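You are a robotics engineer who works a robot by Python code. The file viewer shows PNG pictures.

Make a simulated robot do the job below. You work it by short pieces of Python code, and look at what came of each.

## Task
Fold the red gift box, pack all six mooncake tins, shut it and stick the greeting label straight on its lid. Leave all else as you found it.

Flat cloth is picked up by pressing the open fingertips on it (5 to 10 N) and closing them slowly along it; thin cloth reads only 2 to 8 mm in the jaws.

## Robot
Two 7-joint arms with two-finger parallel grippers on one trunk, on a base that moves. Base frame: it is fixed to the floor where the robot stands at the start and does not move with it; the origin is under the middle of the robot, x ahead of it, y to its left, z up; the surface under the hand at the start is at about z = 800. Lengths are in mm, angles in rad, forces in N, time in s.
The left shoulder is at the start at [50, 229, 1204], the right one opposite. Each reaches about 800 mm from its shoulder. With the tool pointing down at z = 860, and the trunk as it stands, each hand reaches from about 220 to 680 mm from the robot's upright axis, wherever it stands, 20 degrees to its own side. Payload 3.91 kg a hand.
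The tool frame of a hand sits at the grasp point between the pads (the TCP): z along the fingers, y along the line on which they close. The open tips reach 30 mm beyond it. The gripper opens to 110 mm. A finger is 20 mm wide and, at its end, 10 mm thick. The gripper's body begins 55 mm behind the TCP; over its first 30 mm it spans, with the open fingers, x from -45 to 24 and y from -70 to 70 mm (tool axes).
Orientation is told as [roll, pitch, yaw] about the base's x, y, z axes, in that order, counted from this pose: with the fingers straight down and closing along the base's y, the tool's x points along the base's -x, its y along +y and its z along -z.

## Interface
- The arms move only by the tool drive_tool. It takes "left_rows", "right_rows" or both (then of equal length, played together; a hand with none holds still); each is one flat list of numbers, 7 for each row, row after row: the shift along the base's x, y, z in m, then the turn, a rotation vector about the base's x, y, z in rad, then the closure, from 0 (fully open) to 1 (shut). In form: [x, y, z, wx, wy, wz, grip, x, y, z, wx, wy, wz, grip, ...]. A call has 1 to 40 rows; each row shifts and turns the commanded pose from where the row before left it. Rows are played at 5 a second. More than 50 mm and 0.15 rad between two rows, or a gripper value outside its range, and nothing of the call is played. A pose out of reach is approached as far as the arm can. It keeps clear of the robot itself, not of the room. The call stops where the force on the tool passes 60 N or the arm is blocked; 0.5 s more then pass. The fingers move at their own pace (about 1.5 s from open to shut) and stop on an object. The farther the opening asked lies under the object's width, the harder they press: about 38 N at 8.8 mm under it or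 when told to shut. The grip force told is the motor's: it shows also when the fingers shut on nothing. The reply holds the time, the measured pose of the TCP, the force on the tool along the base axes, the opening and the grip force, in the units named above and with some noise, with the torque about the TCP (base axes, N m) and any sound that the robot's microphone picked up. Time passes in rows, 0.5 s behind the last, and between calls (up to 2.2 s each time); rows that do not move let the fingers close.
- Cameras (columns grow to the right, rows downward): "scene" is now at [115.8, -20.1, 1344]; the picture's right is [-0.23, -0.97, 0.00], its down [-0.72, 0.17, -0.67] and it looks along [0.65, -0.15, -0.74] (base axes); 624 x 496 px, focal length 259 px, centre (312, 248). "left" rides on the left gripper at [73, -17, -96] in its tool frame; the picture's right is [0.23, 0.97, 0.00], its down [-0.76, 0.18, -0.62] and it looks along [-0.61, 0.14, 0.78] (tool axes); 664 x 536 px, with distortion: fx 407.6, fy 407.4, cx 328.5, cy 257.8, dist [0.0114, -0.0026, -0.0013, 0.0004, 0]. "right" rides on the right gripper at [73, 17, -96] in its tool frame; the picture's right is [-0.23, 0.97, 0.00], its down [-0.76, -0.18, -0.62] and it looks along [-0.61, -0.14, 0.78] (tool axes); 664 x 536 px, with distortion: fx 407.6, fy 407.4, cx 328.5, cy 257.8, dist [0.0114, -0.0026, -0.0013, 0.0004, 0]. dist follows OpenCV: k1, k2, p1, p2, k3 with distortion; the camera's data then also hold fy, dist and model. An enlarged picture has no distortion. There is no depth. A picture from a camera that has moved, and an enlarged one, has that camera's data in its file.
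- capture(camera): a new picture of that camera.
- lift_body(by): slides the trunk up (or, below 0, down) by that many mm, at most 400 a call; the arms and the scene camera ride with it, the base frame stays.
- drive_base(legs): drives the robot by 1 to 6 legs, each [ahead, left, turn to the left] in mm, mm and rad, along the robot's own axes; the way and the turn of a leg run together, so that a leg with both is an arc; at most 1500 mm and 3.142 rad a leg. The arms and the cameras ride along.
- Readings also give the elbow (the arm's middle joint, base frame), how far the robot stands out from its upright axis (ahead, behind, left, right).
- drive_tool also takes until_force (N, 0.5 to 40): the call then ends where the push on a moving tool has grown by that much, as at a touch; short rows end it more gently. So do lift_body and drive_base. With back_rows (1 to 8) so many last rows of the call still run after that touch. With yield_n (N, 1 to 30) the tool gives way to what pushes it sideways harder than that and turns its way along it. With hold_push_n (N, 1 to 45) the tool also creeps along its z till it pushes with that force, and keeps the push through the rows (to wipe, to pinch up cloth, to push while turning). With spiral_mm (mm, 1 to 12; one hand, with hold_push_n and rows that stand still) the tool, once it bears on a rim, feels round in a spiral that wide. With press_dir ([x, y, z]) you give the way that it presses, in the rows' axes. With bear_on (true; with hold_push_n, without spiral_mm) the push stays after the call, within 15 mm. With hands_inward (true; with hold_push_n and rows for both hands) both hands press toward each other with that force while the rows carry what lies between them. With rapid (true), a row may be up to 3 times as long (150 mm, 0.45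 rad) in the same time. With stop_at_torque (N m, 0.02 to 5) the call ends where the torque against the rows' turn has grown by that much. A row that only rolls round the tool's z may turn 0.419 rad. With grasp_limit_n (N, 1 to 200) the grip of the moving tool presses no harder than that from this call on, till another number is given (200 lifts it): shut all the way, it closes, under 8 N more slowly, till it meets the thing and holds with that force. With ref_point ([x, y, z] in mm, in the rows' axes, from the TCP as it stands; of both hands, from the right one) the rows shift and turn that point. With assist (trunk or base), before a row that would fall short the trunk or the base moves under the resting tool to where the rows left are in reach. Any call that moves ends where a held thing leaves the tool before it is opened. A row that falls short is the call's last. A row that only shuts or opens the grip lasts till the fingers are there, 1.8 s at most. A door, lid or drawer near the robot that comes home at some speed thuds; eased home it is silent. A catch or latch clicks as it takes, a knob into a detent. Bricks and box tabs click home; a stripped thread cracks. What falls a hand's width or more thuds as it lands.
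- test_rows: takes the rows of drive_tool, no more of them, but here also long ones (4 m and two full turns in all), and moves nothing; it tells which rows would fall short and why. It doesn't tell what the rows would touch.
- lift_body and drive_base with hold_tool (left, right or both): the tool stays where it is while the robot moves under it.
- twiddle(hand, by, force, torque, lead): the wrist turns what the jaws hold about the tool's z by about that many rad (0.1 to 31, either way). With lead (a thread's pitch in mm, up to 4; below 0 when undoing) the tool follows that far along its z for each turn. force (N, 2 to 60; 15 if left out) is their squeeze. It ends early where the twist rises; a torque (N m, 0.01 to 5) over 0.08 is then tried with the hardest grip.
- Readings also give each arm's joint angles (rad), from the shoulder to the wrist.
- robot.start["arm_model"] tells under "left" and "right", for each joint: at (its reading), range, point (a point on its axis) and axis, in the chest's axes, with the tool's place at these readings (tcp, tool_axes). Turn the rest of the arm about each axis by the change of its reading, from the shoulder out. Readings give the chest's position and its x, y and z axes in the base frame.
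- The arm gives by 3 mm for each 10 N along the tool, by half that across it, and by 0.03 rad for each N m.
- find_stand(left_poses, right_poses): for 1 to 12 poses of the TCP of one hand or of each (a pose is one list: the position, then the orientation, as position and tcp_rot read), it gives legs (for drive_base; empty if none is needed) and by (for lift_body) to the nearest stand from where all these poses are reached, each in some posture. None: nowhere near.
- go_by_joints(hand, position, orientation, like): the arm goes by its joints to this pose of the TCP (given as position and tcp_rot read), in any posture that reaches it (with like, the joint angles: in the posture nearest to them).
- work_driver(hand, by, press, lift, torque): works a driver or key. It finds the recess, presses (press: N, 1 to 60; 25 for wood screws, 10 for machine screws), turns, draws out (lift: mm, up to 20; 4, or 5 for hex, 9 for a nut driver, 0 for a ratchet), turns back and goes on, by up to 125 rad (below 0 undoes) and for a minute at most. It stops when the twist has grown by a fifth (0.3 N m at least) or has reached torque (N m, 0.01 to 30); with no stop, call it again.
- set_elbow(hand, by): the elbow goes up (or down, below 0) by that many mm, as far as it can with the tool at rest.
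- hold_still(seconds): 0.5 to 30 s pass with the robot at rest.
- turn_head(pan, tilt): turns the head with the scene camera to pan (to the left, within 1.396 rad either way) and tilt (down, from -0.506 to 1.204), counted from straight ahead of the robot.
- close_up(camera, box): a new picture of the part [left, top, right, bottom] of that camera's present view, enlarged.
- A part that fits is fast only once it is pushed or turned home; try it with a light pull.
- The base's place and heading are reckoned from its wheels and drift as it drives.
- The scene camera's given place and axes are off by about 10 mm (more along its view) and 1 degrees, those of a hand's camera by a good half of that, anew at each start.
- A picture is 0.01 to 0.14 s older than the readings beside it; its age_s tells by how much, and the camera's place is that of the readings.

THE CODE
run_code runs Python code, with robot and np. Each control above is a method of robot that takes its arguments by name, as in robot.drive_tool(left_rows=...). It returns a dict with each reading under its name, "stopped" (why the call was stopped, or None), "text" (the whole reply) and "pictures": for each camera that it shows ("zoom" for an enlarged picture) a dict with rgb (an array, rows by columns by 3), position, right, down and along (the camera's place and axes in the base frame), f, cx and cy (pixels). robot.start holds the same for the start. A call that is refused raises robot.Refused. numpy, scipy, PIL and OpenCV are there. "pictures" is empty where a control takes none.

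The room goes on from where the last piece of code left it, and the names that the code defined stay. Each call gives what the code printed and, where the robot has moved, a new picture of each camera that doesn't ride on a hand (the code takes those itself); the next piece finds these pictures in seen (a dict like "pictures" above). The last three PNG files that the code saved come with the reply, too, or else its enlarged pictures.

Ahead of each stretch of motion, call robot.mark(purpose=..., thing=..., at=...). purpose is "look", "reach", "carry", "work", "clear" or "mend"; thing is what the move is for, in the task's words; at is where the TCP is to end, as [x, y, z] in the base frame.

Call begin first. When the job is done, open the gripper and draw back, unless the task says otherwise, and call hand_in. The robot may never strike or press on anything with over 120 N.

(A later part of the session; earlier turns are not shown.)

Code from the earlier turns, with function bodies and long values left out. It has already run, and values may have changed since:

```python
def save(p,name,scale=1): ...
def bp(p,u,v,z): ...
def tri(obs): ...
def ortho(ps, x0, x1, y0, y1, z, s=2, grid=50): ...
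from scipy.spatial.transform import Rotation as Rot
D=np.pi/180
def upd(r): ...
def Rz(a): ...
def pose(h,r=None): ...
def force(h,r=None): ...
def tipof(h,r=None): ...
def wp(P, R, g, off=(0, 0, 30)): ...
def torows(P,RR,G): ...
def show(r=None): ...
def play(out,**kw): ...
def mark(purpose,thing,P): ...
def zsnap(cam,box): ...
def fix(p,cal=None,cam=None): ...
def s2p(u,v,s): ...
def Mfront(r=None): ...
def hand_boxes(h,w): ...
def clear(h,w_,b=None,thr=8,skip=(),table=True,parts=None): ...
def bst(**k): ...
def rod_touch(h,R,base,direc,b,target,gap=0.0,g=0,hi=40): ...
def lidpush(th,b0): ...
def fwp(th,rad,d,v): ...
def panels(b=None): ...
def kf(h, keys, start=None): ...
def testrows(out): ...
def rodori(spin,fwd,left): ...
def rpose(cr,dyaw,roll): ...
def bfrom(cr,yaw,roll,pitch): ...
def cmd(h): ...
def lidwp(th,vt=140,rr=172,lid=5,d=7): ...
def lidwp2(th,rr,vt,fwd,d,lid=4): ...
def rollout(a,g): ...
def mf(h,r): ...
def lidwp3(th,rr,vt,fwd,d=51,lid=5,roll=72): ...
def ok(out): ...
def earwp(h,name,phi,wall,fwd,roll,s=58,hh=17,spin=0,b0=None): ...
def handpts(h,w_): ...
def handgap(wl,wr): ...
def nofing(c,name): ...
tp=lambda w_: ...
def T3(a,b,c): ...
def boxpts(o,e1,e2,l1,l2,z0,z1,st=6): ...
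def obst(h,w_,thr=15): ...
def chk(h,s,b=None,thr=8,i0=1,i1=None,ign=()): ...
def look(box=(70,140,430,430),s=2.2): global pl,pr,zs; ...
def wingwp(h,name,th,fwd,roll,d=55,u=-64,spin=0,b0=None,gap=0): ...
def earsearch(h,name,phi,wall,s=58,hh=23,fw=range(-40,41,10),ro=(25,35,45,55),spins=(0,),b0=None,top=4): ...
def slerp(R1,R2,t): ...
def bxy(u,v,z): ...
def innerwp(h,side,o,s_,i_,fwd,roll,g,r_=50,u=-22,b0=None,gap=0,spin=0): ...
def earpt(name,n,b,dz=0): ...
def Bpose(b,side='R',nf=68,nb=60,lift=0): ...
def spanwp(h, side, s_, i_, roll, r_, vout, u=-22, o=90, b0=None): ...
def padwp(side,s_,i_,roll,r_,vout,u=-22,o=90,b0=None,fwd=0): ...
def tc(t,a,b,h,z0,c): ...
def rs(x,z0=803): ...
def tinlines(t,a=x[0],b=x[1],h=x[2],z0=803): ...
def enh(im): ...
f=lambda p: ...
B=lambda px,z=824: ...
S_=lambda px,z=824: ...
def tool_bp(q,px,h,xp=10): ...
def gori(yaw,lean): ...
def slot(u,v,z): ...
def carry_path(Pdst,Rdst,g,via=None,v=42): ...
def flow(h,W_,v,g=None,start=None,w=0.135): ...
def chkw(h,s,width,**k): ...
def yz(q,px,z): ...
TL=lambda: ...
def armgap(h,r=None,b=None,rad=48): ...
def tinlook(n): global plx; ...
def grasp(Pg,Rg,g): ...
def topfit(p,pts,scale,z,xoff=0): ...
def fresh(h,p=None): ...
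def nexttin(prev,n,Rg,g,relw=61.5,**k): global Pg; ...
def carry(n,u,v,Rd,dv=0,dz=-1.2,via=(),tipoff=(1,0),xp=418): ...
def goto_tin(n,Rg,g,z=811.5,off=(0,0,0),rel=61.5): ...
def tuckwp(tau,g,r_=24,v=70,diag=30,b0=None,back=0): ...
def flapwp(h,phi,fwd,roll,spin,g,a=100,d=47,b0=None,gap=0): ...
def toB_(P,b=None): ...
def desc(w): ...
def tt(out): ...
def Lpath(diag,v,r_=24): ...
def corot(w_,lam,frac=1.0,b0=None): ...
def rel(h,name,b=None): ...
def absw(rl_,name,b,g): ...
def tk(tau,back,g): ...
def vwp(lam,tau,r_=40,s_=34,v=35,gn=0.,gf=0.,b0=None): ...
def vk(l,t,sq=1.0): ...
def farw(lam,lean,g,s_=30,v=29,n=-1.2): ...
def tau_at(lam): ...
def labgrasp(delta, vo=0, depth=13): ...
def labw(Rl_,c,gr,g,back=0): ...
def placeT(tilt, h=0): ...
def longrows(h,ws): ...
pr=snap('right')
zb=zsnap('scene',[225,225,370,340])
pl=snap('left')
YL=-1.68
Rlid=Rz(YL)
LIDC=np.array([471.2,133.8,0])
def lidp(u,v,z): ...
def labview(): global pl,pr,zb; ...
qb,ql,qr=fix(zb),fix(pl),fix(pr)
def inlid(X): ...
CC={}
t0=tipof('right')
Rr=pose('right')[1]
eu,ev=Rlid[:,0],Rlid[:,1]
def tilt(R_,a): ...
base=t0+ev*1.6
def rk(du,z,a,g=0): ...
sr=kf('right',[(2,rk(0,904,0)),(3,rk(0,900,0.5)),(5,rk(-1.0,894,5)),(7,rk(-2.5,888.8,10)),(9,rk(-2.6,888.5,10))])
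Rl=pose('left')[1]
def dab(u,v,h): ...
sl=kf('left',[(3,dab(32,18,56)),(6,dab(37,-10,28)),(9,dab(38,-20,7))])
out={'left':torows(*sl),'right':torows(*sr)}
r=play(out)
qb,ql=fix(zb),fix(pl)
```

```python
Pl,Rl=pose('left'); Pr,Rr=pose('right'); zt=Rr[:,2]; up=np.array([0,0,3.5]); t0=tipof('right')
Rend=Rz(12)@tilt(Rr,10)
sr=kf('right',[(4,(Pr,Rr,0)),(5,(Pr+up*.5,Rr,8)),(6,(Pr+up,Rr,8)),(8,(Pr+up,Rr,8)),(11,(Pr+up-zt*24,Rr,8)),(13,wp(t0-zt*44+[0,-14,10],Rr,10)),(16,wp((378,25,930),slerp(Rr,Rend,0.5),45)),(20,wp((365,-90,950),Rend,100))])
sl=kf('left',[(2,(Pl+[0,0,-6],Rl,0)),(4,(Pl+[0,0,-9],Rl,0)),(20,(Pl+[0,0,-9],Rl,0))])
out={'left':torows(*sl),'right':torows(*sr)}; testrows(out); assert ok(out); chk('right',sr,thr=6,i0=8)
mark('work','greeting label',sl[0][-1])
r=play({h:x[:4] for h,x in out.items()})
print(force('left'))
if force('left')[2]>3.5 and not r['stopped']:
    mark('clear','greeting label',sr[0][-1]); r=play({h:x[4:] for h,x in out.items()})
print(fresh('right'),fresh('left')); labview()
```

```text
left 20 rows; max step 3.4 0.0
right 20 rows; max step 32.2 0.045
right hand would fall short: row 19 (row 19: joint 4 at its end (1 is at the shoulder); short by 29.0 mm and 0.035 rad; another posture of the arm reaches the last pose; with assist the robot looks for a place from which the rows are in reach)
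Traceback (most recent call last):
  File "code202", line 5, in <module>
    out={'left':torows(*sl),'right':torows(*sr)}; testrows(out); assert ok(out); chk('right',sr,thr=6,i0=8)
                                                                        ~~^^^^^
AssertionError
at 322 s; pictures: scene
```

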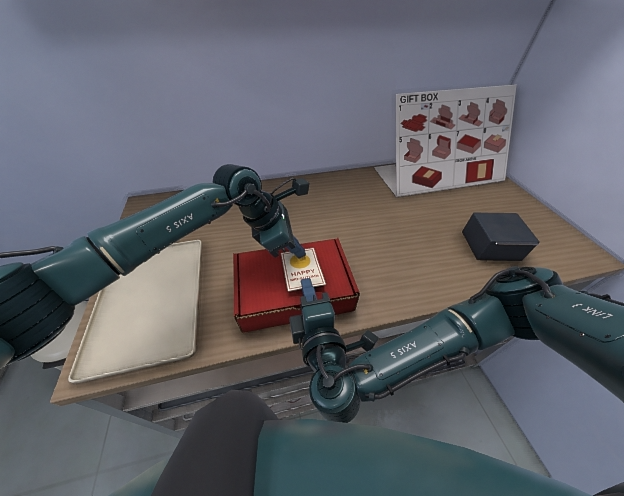

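```python
Rend=Rz(10)@Rr
sr=kf('right',[(4,(Pr,Rr,0)),(5,(Pr+up*.5,Rr,8)),(6,(Pr+up,Rr,8)),(8,(Pr+up,Rr,8)),(11,(Pr+up-zt*24,Rr,8)),(13,wp(t0-zt*42+[0,-14,9],Rr,10)),(16,wp((388,15,918),slerp(Rr,Rend,0.5),36)),(21,wp((395,-130,925),Rend,100))])
sl=kf('left',[(2,(Pl+[0,0,-6],Rl,0)),(4,(Pl+[0,0,-9],Rl,0)),(21,(Pl+[0,0,-9],Rl,0))])
out={'left':torows(*sl),'right':torows(*sr)}; testrows(out); assert ok(out); chk('right',sr,thr=6,i0=8)
mark('work','greeting label',sl[0][-1])
r=play({h:x[:4] for h,x in out.items()})
print(force('left'))
if force('left')[2]>3.5 and not r['stopped']:
    mark('clear','greeting label',sr[0][-1]); r=play({h:x[4:] for h,x in out.items()})
print(fresh('right'),fresh('left')); labview()
```

```text
left 21 rows; max step 3.4 0.0
right 21 rows; max step 34.5 0.029
every row is in reach
   right 8 [('fin+', 'front', 4.2), ('tip+', 'lid', 4.2), ('fin+', 'lid', 3.0), ('fin+', 'tuck', 4.6)]
   right 9 [('fin+', 'front', 4.1), ('tip+', 'lid', 4.6), ('fin+', 'lid', 3.6), ('fin+', 'tuck', 4.5)]
   right 10 [('fin+', 'front', 3.9), ('fin+', 'lid', 5.4), ('fin+', 'tuck', 5.4)]
t 323.2 stopped: None trunk [-426.0, 77.0] []
  left tip [509.6 104.8 879.2] rpy [ 0.1 27.8 88. ] F [-0.4  2.   7. ] M [0.01 0.04 0.  ] w 0.0 gf 29.2
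  right tip [433.5 113.5 886.6] rpy [-80.   -0.   88.2] F [ 1.8 -0.4 -0.3] M [-0.06  0.03  0.01] w 0.0 gf 38.1
[-0.352  1.992  7.   ]
t 327.2 stopped: None trunk [-426.0, 77.0] []
  left tip [509.6 104.7 879.1] rpy [ 0.1 28.  88. ] F [-1.6  1.4  6.6] M [0.01 0.04 0.01] w 0.0 gf 29.6
  right tip [ 393.8 -131.2  924.2] rpy [-80.1  -0.2  98.1] F [-0.4 -0.1  0.7] M [-0.03 -0.02  0.01] w 100.2 gf 0.0
[0.4 0.8 1. ] [ 0.1 -0.1  1.1]
at 327 s; pictures: scene, b.png, a.png
```

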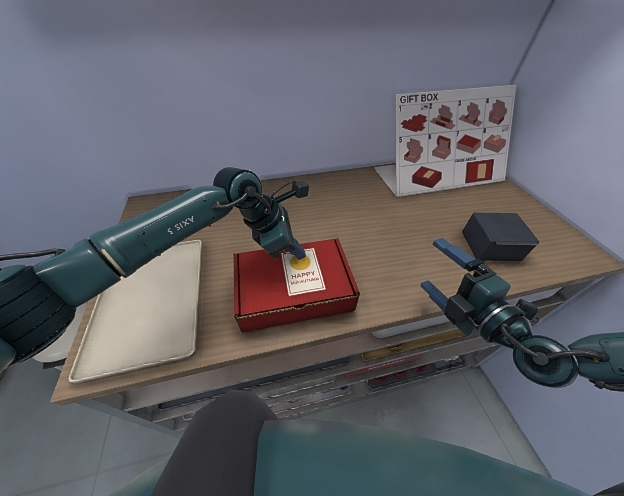

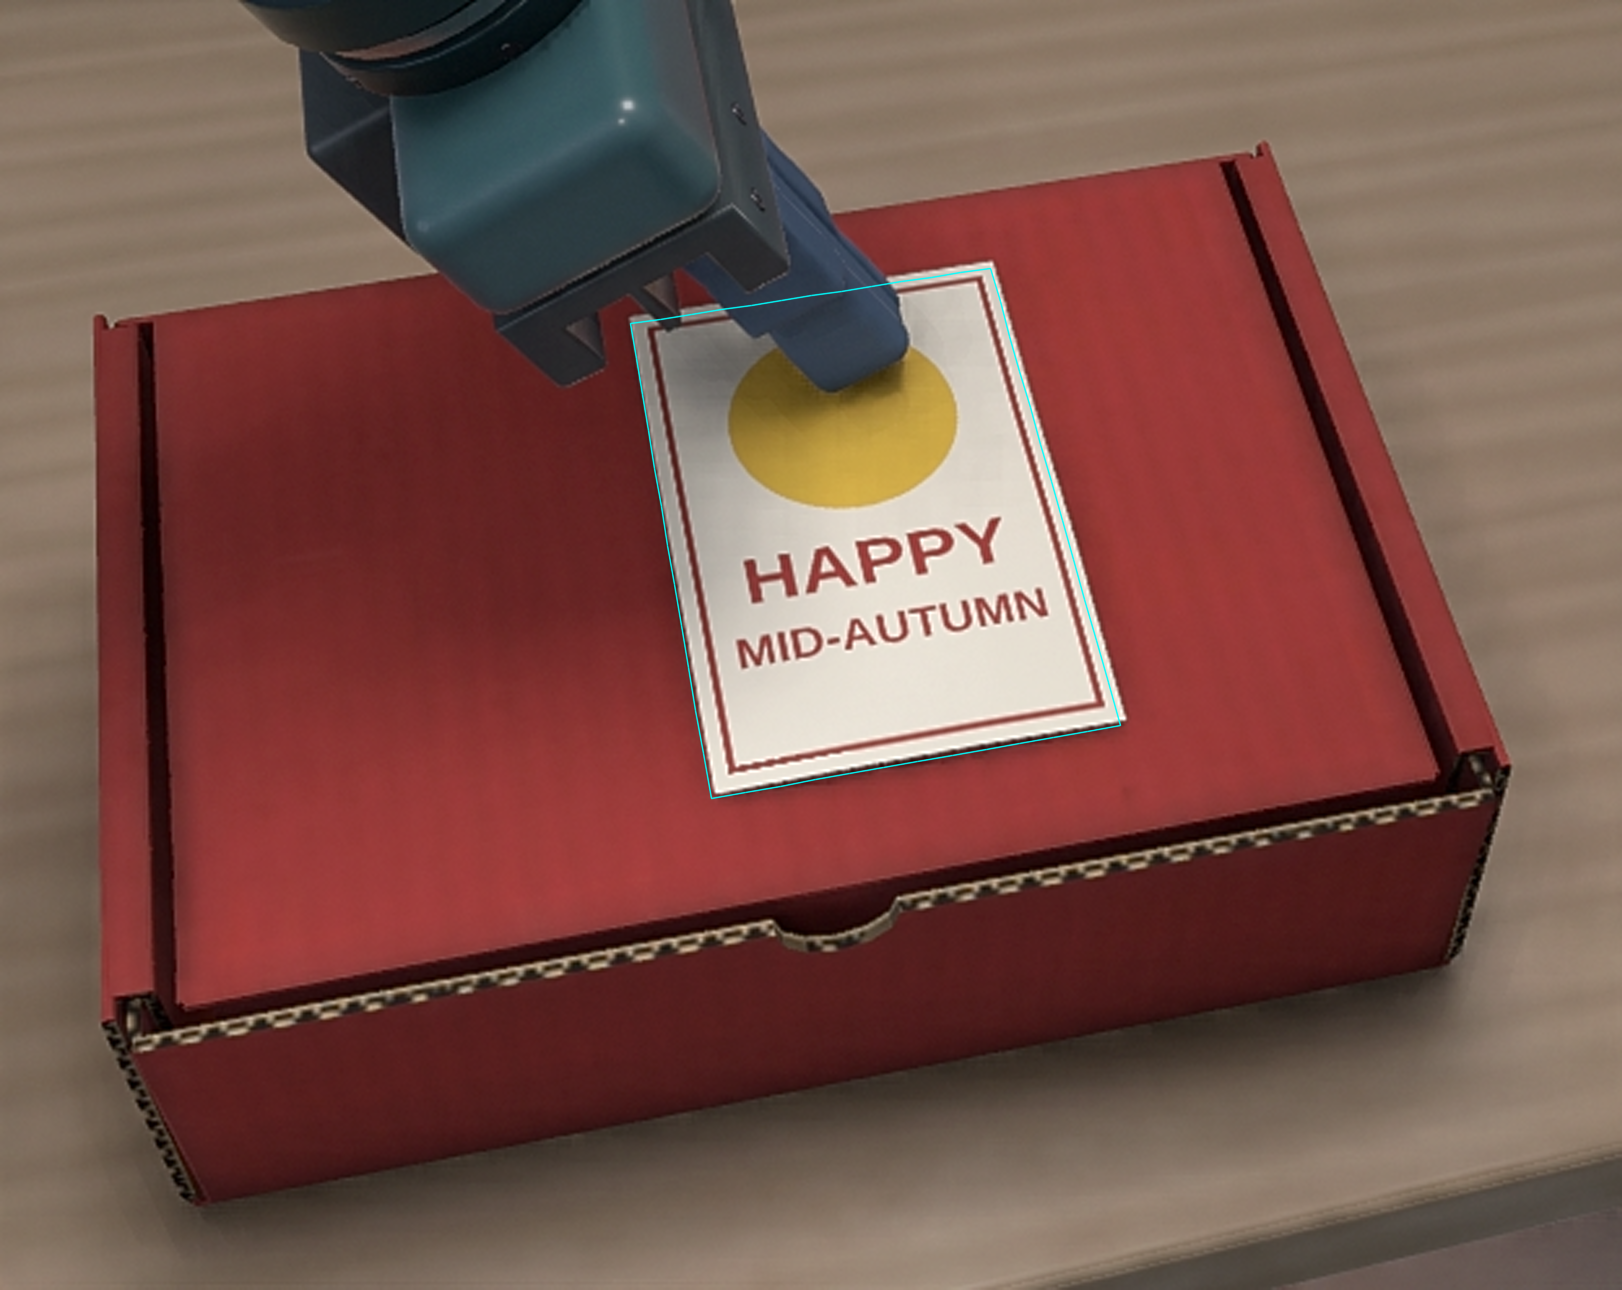

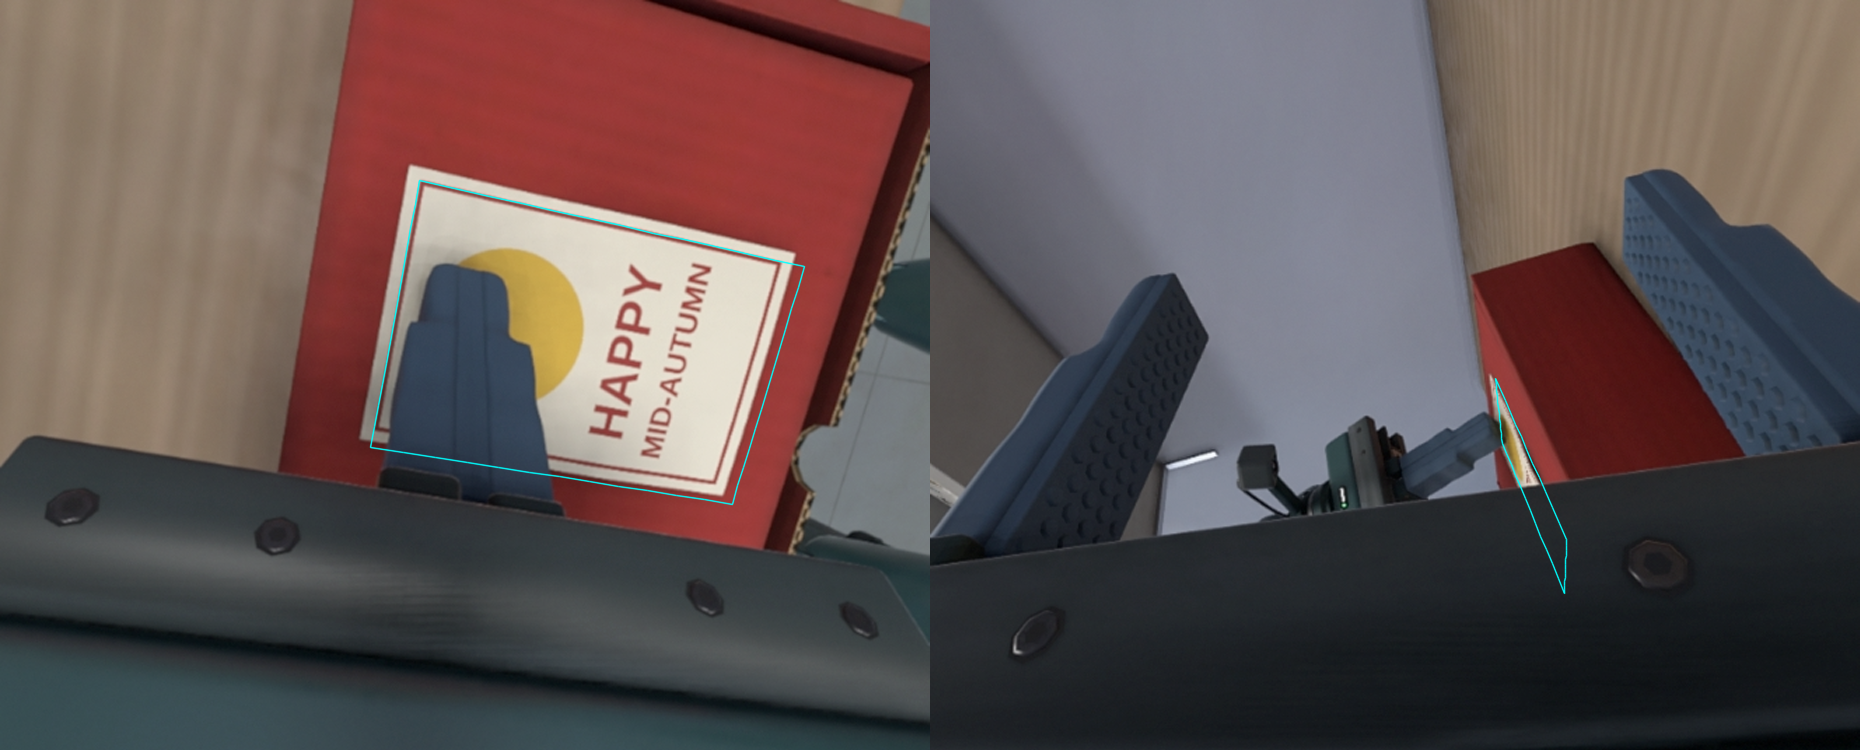

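```python
Pl,Rl=pose('left')
def q_(du,dz): return (Pl+eu*du+[0,0,dz],Rl,0)
sl=kf('left',[(1,q_(0,-2)),(2,q_(0,-2)),(3,q_(-1,7)),(4,q_(-19,11)),(5,q_(-38,7)),(6,q_(-39,0)),(7,q_(-39,-2.6)),(8,q_(-39,-2.6)),(9,q_(-39,-2.6)),
              (10,q_(-40,7)),(11,q_(-58,11)),(12,q_(-76,7)),(13,q_(-77,0)),(14,q_(-77,-3.2)),(16,q_(-77,-3.2))])
out={'left':torows(*sl)}; testrows(out); assert ok(out)
mark('work','greeting label',sl[0][-1])
r=play(out); print(fresh('left')); labview()
```

```text
left 16 rows; max step 19.4 0.0
every row is in reach
t 330.5 stopped: None trunk [-426.0, 77.0] ['left_mean force: [-1.37, 3.64, 10.33]', 'right_mean force: [-0.49, -0.12, 0.07]']
  left tip [433.3 106.3 877. ] rpy [ 0.2 28.  88. ] F [-1.1  2.1  9.3] M [0.05 0.05 0.  ] w 0.0 gf 29.8
  right tip [ 393.5 -130.8  924. ] rpy [-80.   -0.2  98.1] F [ 0.6  0.8 -0.3] M [ 0.    0.02 -0.04] w 100.2 gf 0.2
[-2.1 -0.6 -0.7]
at 331 s; pictures: scene, b.png, a.png
```

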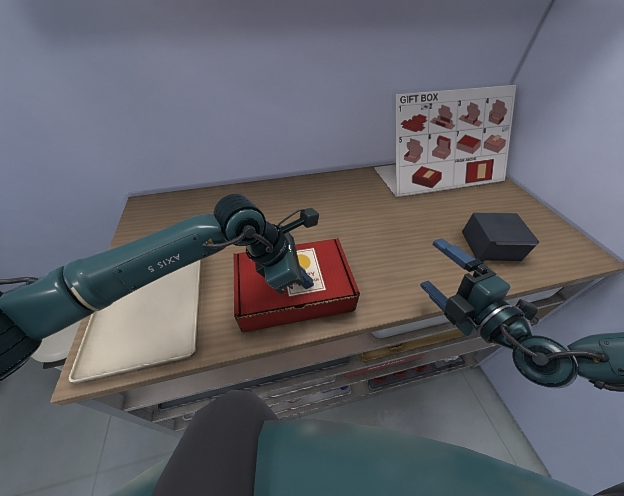

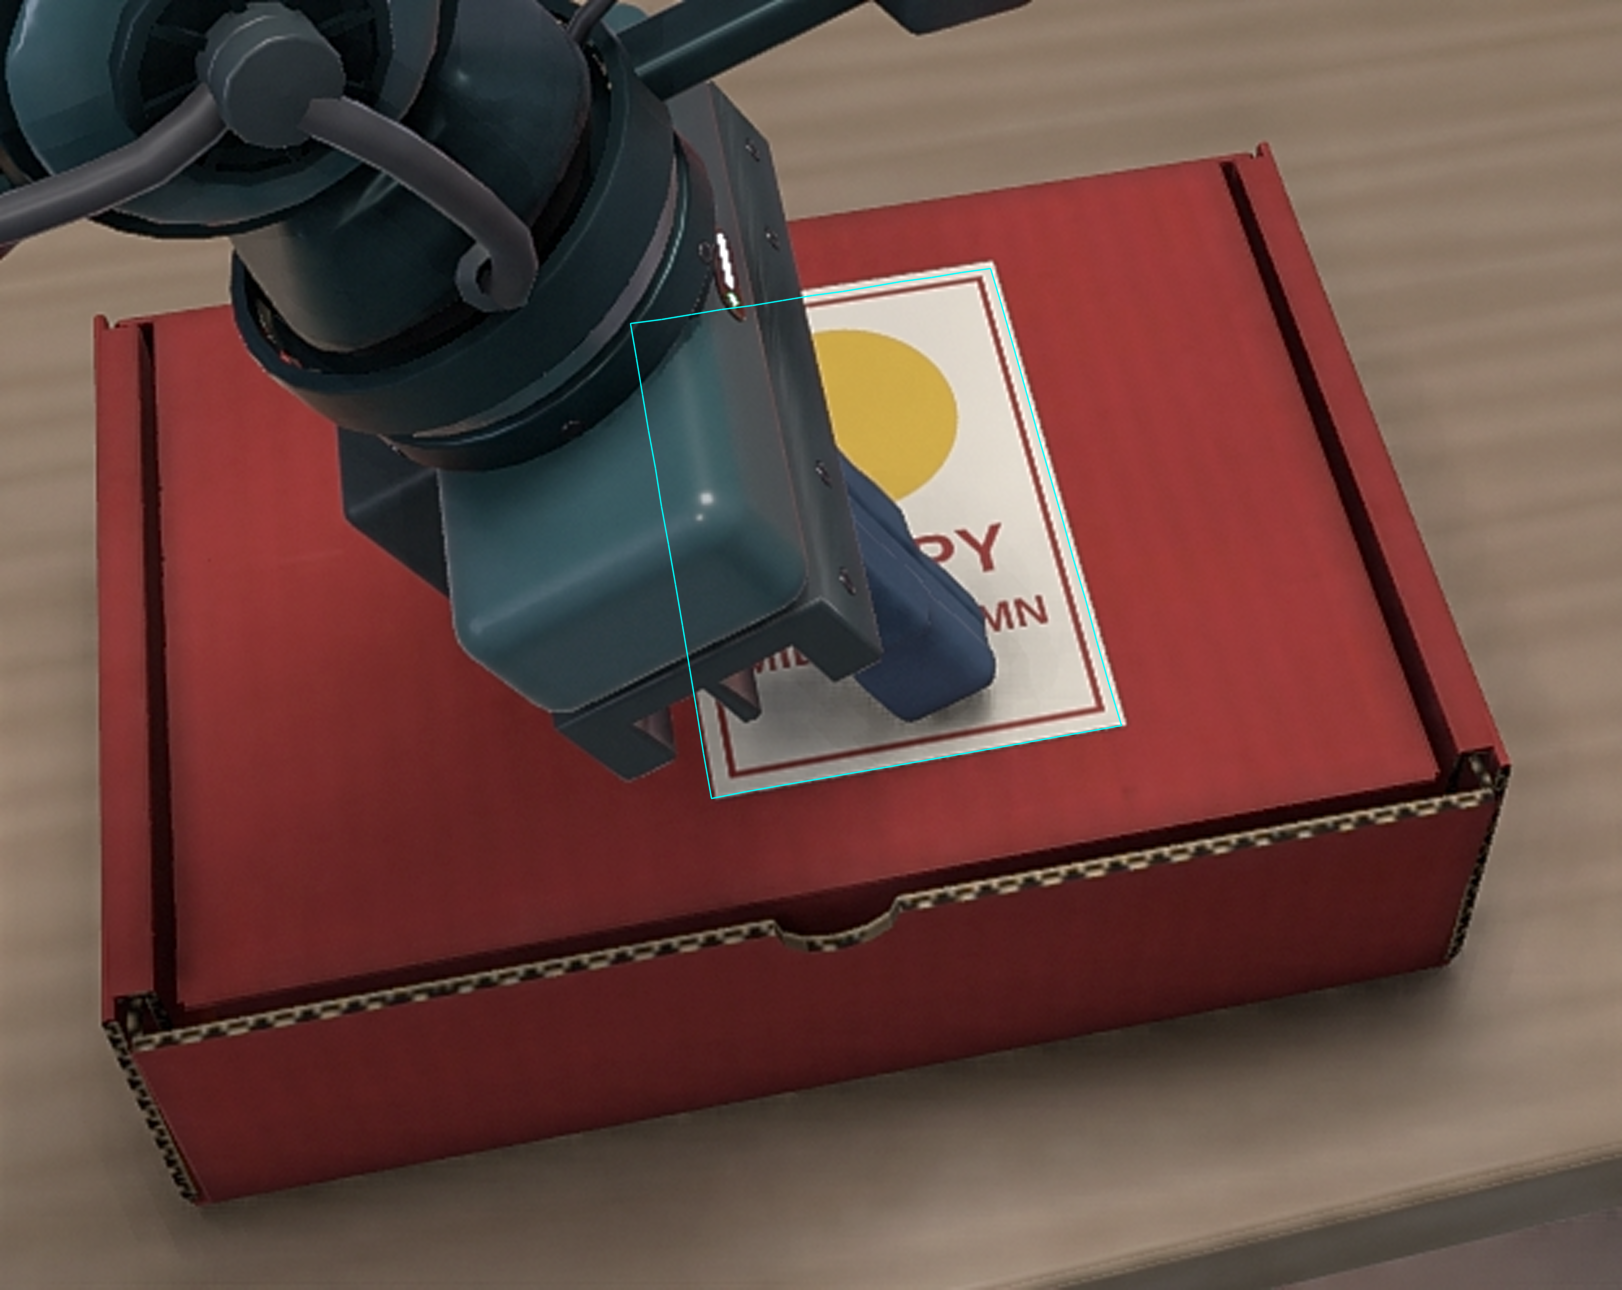

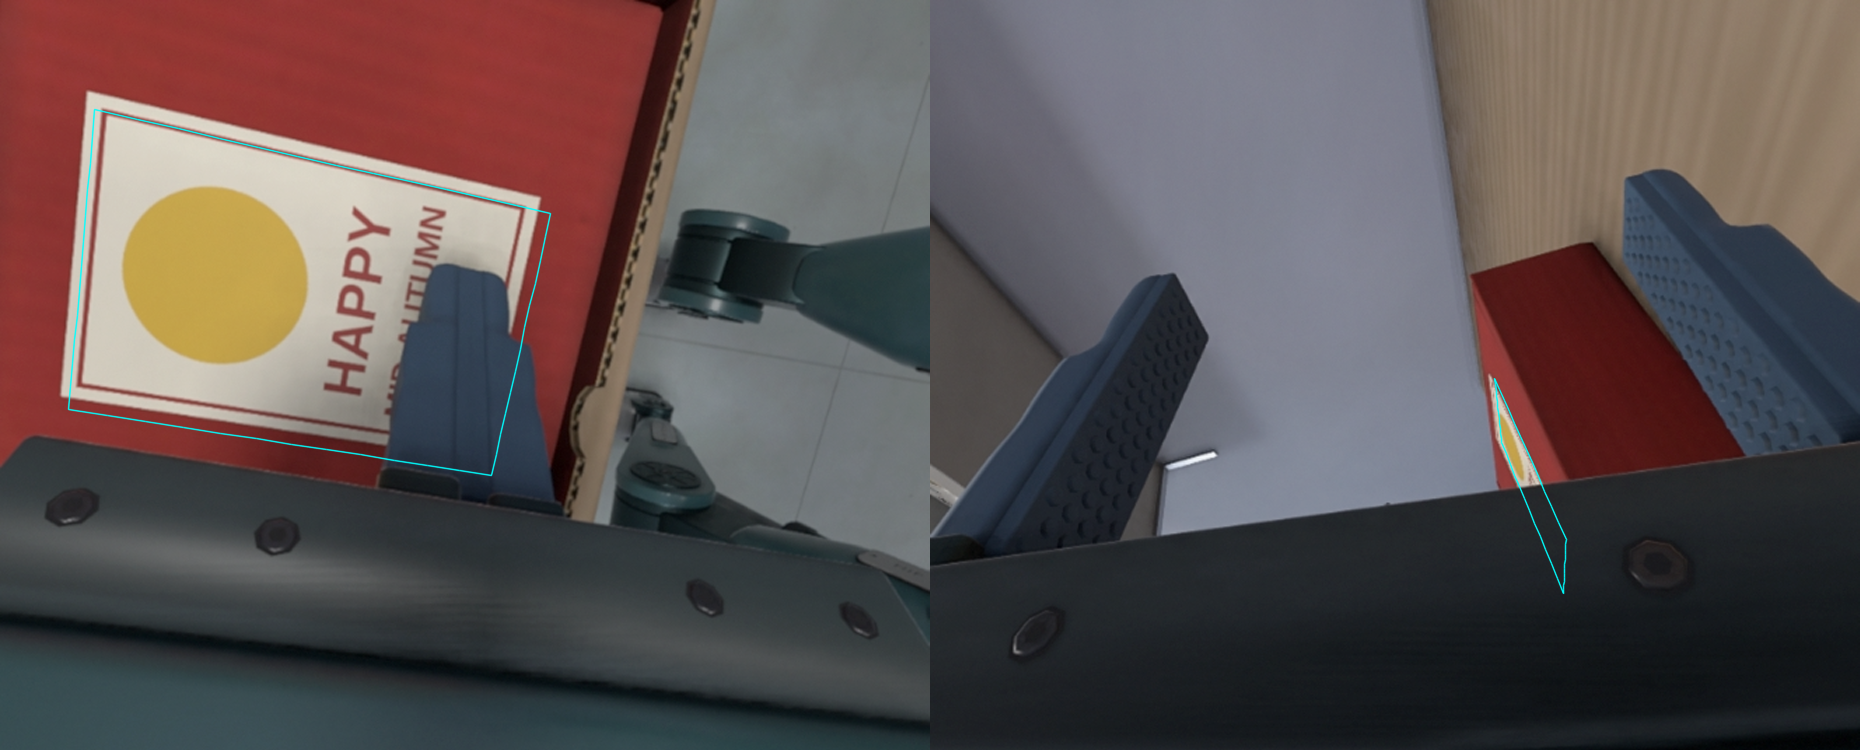

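```python
Pl,Rl=pose('left'); tl=tipof('left')
sl=kf('left',[(2,wp(tl+[0,2,22],Rl,0)),(5,wp((428,170,950),Rl,40)),(10,wp((415,320,990),Rl,100))]); out={'left':torows(*sl)}; testrows(out); assert ok(out); chk('left',sl,thr=8,i0=2)
mark('clear','gift box and greeting label',sl[0][-1])
r=play(out); r=upd(robot.hold_still(seconds=2)); show(r)
zb=zsnap('scene',[225,225,370,340]); save(zb,'b.png',2.6)
zr=zsnap('right',[360,150,600,370]); zl2=zsnap('left',[150,0,560,330]); save(np.hstack([zr['rgb'],zl2['rgb']]),'a.png',1.4)
qb=fix(zb); save(ortho(qb,380,565,-5,275,874.5,s=5,grid=0),'c.png')
```

```text
left 10 rows; max step 35.0 0.0
every row is in reach
t 333.0 stopped: None trunk [-426.0, 77.0] []
  left tip [414.4 320.4 986.7] rpy [ 0.5 28.2 88.2] F [ 0.6 -0.4 -0.4] M [-0.04 -0.04 -0.02] w 100.1 gf 0.1
  right tip [ 392.6 -130.9  924.6] rpy [-80.   -0.2  98.1] F [-0.3 -0.5 -0.5] M [0.03 0.03 0.  ] w 100.2 gf 0.1
t 335.0 stopped: None trunk [-426.0, 77.0] ['left_mean force: [-0.13, -0.14, -0.02]', 'right_mean force: [-0.15, -0.14, 0.11]']
  left tip [415.1 319.7 985.4] rpy [ 0.5 28.2 88.2] F [-0.6 -0.6  0. ] M [-0.    0.01 -0.01] w 100.1 gf 0.0
  right tip [ 392.7 -130.8  924.7] rpy [-80.   -0.2  98.1] F [-0.7  0.3 -1.4] M [-0.03 -0.01 -0.02] w 100.2 gf 0.0
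at 335 s; pictures: scene, b.png, a.png, c.png
```

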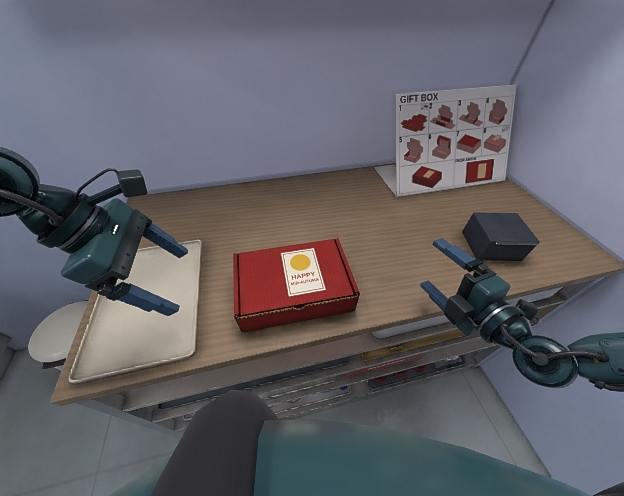

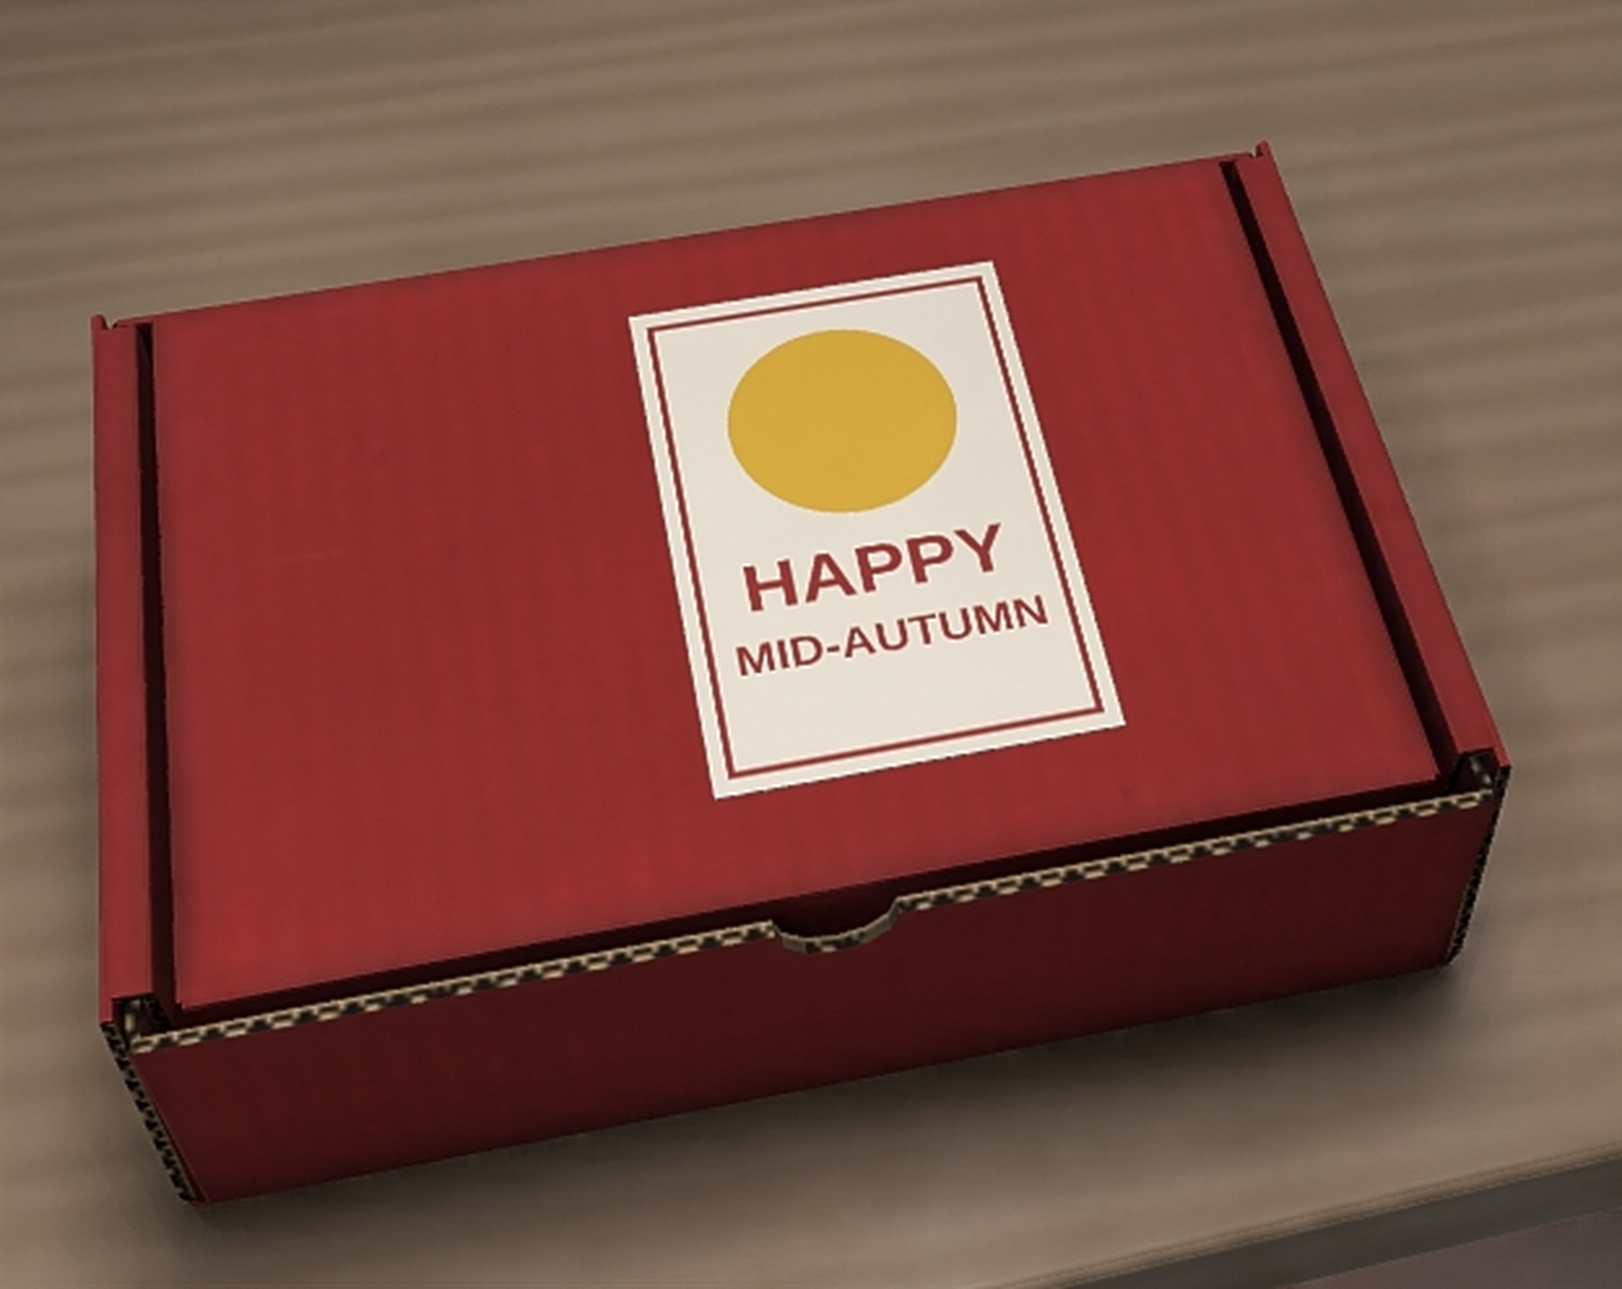

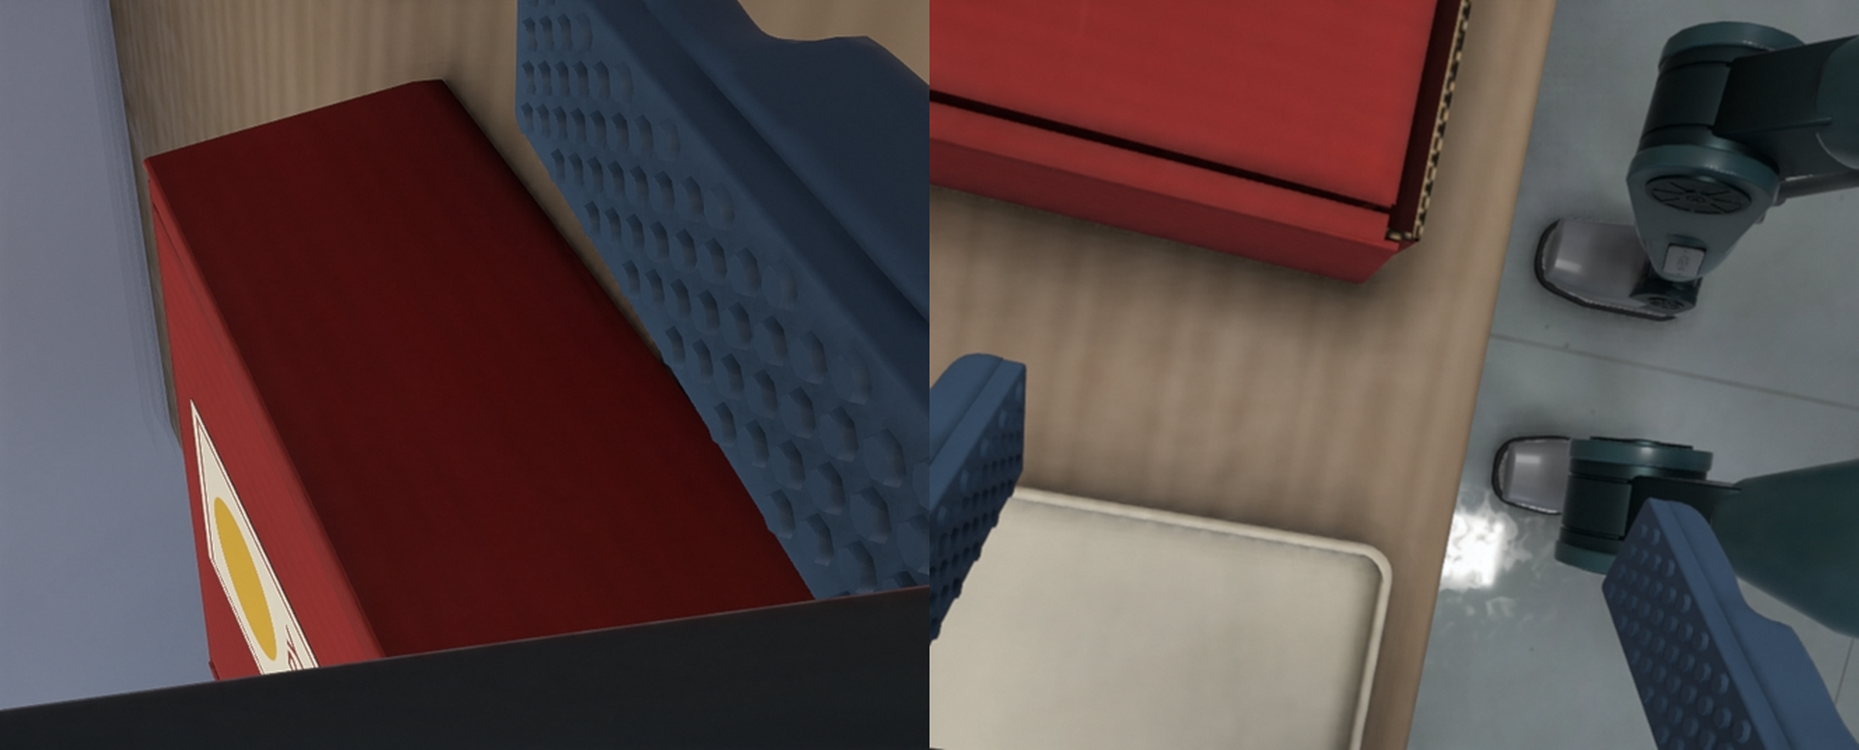

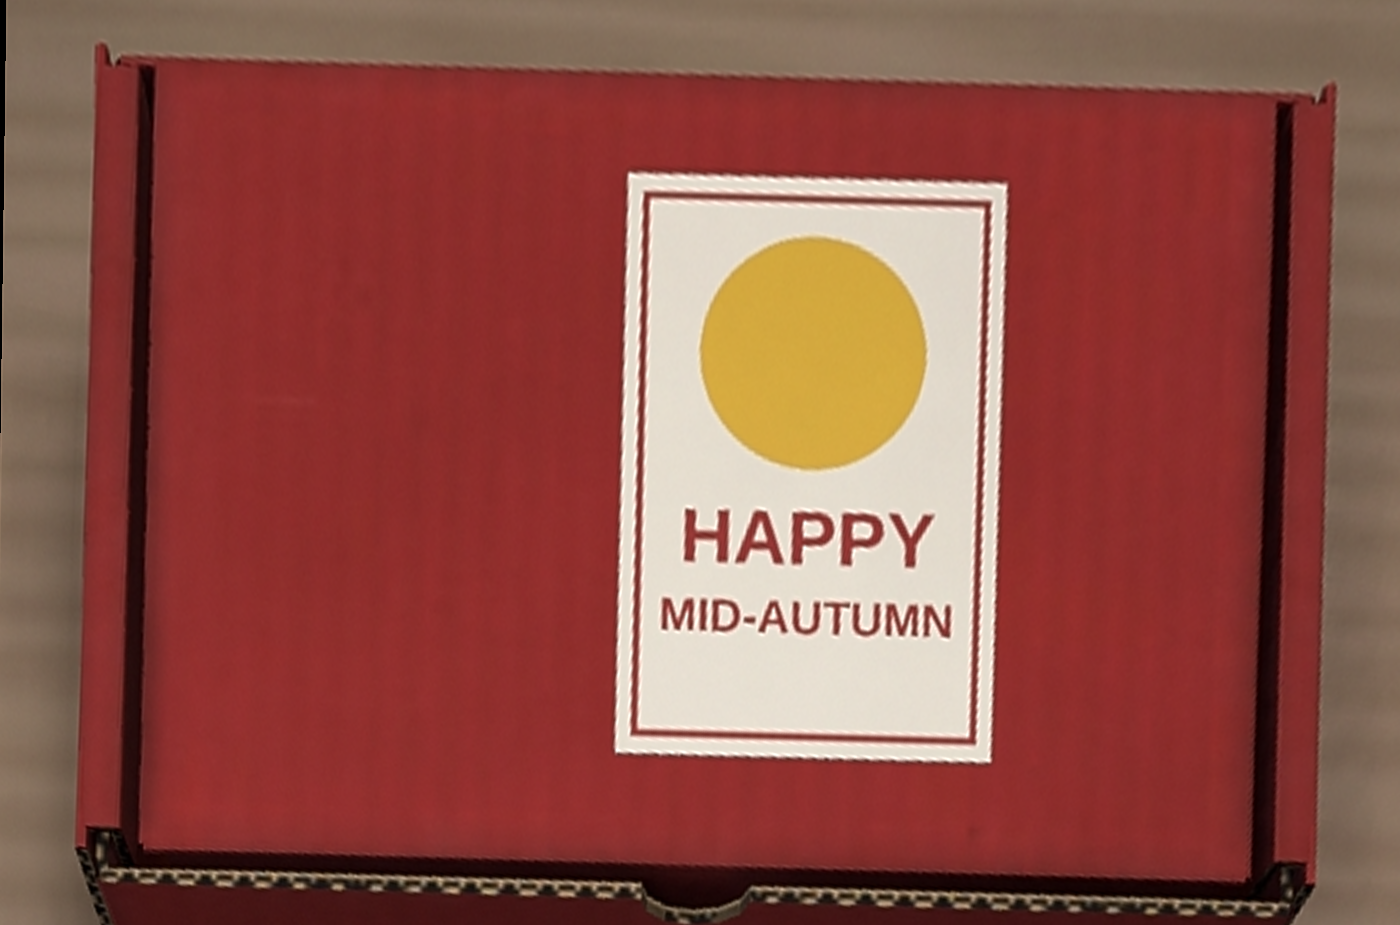

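Request:
hand_in()

```text
Handed in.
```

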